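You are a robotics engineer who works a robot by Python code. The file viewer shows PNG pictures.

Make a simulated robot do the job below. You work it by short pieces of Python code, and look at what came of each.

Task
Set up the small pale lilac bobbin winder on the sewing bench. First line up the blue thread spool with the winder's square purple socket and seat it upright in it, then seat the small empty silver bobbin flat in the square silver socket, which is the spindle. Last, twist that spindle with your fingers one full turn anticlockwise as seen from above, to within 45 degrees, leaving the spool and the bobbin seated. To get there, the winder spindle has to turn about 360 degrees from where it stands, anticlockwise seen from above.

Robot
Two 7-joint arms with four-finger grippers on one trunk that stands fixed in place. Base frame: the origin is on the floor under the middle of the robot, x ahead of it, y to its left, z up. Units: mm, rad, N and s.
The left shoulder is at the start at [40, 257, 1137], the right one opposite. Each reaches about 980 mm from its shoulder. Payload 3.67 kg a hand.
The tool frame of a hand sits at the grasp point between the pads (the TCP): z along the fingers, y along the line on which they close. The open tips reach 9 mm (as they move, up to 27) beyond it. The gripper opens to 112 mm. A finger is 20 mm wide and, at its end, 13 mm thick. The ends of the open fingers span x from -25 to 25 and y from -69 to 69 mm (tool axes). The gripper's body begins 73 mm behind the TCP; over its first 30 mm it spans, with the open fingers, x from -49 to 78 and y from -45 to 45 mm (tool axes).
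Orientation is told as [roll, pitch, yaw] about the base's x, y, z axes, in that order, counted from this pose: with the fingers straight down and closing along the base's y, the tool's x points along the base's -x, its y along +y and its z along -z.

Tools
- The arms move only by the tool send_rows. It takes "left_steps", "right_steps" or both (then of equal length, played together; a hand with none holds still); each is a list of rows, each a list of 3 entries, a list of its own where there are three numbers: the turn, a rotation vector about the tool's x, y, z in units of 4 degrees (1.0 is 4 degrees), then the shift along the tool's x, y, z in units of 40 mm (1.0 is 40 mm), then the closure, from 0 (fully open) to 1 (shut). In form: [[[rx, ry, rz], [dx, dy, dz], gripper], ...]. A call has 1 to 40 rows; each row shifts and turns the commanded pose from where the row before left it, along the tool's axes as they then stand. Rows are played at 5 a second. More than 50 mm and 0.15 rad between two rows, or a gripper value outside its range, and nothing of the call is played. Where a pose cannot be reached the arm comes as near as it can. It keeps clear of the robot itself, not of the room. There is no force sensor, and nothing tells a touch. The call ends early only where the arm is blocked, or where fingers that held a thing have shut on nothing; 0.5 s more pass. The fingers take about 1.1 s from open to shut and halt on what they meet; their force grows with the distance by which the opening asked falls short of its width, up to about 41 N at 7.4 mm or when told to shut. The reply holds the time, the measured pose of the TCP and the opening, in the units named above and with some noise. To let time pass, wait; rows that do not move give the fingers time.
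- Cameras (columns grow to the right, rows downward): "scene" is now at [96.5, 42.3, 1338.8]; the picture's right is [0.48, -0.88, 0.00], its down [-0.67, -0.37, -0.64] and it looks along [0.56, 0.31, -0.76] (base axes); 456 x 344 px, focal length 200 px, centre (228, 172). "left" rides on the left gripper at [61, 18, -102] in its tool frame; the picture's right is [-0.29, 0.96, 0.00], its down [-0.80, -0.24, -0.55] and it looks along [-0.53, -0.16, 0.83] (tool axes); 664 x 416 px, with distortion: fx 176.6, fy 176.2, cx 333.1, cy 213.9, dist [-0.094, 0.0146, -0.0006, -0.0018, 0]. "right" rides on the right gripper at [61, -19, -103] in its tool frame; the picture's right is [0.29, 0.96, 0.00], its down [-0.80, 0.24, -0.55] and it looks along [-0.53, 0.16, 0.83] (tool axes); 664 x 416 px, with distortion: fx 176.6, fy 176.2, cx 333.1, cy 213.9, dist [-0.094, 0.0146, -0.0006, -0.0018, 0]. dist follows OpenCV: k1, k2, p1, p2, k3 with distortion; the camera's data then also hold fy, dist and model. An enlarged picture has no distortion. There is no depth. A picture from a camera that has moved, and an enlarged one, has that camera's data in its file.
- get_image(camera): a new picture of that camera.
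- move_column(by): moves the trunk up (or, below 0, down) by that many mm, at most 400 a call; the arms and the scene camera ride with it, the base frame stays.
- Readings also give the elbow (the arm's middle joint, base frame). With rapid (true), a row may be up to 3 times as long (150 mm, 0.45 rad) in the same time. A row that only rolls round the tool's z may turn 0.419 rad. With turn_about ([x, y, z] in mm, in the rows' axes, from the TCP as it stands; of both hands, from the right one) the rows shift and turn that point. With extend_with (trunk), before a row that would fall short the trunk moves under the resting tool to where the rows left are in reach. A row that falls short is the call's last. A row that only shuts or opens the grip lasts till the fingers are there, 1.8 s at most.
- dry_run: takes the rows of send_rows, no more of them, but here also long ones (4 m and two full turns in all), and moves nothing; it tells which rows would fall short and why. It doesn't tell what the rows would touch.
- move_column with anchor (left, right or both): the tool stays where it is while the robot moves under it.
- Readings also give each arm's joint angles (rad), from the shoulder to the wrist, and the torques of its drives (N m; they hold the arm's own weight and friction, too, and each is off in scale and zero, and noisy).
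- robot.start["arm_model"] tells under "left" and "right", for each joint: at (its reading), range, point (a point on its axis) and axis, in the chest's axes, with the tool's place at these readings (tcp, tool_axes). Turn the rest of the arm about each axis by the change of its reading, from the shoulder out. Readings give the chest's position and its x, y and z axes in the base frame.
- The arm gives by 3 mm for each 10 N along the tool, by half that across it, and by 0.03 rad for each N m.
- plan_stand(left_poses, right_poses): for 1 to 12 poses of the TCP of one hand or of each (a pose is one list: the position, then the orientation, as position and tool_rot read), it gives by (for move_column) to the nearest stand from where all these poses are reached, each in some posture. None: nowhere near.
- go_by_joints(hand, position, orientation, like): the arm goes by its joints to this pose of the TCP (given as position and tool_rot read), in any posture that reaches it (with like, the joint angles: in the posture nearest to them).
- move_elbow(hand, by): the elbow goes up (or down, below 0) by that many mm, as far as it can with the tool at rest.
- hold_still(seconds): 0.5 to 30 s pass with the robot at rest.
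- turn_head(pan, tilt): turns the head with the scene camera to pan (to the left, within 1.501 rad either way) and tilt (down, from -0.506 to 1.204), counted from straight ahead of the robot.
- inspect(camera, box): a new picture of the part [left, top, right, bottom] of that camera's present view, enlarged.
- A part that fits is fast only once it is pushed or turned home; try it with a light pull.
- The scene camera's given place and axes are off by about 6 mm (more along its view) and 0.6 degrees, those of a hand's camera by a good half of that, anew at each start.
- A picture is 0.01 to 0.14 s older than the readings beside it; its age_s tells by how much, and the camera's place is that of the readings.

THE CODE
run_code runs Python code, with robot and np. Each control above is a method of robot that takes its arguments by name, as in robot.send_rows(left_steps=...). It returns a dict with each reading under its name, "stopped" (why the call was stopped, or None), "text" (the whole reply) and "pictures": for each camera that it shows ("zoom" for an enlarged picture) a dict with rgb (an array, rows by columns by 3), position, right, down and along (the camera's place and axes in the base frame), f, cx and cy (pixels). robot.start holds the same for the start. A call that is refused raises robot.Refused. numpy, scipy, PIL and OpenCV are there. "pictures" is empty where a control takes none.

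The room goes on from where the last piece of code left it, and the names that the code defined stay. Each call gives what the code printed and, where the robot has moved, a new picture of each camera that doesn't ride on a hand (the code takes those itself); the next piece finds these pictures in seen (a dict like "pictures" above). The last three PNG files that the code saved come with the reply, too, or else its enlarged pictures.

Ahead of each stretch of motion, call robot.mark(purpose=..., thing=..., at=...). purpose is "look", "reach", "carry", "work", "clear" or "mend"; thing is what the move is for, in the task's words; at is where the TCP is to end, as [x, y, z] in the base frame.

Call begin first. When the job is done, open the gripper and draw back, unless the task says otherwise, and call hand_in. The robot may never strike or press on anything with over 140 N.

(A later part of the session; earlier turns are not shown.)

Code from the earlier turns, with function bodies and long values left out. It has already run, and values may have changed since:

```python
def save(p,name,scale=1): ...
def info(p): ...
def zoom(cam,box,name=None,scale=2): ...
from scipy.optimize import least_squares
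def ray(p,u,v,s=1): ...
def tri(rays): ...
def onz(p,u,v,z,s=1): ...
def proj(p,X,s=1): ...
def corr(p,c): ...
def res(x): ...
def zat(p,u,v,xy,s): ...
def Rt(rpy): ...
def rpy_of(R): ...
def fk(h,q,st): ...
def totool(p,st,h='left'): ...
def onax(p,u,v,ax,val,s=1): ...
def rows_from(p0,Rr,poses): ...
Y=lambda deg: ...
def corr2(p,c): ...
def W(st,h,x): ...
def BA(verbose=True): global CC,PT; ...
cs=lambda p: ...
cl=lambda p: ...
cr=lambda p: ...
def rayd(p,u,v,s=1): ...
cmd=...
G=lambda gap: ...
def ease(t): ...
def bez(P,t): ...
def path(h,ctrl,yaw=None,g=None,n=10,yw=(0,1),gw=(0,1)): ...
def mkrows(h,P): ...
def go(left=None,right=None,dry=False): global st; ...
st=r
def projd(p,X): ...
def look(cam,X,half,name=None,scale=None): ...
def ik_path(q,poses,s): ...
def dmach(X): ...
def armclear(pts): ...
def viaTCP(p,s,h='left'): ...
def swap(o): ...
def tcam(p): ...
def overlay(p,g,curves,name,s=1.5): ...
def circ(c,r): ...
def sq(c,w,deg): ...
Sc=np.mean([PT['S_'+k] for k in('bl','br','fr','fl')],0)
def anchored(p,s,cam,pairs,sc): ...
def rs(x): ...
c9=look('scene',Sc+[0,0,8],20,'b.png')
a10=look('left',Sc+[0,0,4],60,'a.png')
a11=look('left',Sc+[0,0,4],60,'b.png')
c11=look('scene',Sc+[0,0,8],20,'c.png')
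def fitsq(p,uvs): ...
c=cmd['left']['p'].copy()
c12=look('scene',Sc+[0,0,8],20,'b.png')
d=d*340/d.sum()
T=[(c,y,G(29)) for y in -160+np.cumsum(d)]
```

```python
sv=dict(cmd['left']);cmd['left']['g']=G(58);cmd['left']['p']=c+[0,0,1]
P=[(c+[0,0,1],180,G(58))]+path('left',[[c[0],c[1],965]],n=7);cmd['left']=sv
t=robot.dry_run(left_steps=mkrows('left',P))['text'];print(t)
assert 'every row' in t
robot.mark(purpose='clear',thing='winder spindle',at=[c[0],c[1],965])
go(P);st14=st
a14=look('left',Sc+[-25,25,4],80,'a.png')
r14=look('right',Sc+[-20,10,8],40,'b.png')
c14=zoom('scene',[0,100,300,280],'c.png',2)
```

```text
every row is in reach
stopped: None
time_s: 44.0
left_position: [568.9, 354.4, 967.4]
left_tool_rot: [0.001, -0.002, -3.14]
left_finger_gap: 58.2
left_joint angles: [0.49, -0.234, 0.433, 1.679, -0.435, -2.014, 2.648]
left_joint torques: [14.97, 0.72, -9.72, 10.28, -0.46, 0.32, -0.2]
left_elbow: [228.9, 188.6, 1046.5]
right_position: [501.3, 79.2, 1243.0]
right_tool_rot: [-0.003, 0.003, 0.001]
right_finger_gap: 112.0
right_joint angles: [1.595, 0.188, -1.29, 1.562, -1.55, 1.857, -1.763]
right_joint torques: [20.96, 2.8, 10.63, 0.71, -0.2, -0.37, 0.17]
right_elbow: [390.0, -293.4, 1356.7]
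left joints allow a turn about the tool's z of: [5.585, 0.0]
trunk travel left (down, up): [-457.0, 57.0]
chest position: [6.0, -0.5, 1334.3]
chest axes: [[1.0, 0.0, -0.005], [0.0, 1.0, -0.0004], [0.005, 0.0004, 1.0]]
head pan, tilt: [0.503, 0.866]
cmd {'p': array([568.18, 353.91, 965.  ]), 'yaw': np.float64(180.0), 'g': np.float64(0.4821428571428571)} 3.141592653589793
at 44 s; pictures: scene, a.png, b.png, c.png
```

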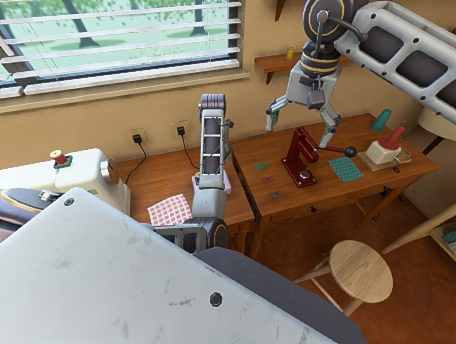

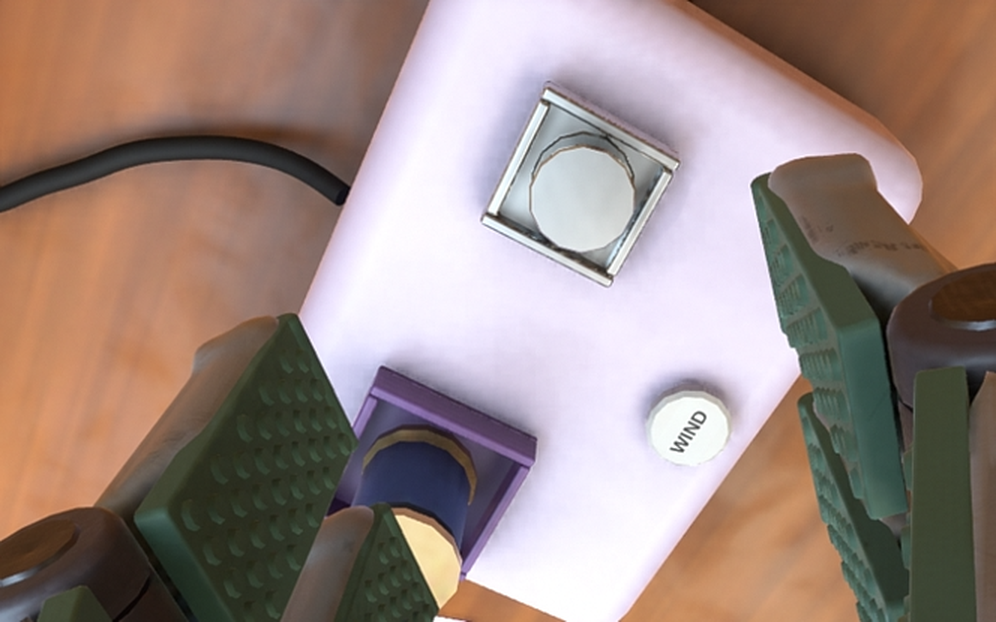

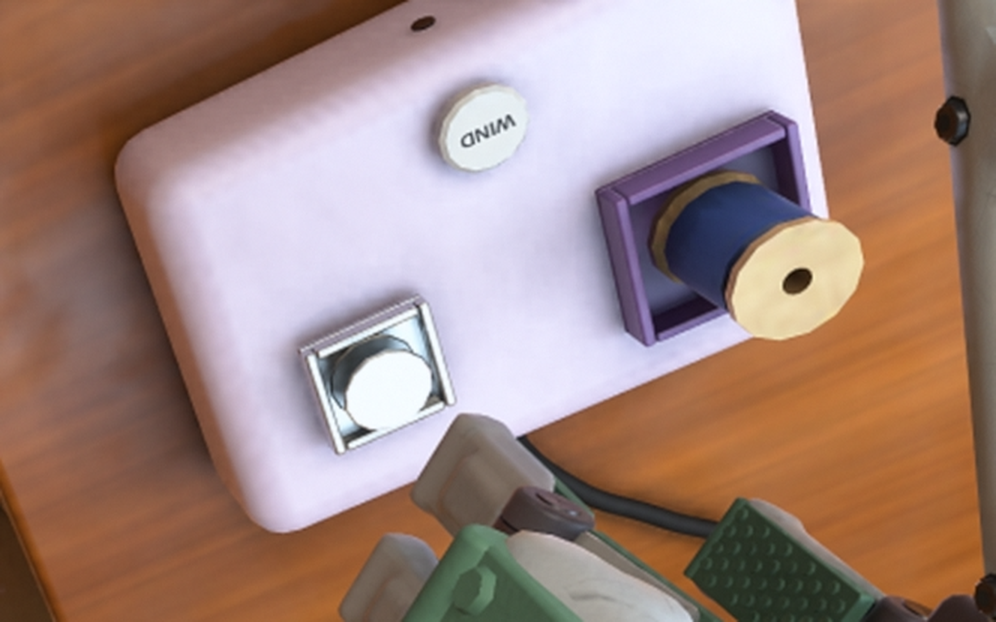

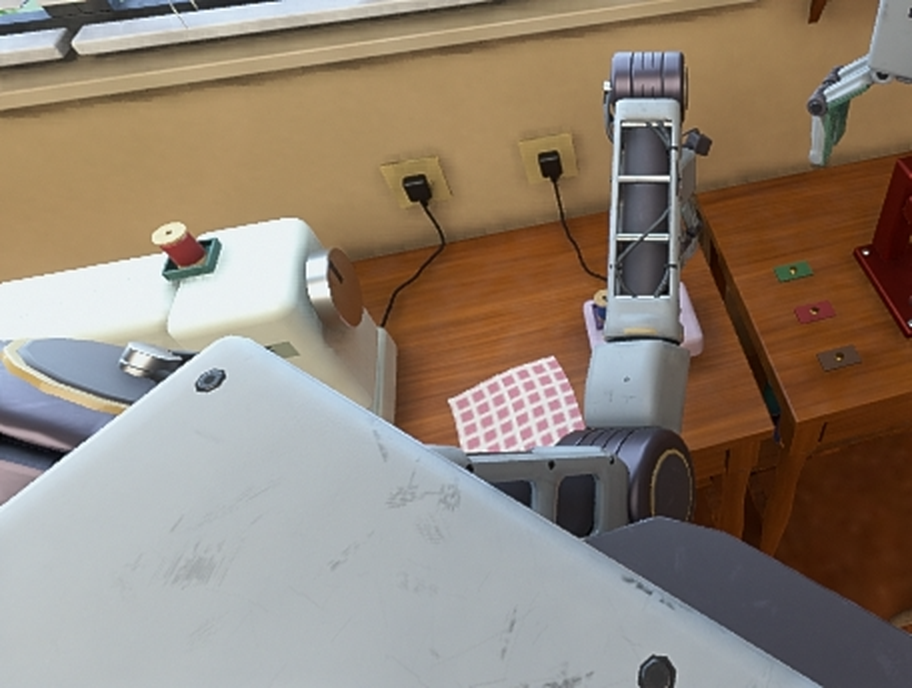

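Request:
hand_in()

```text
Handed in.
```

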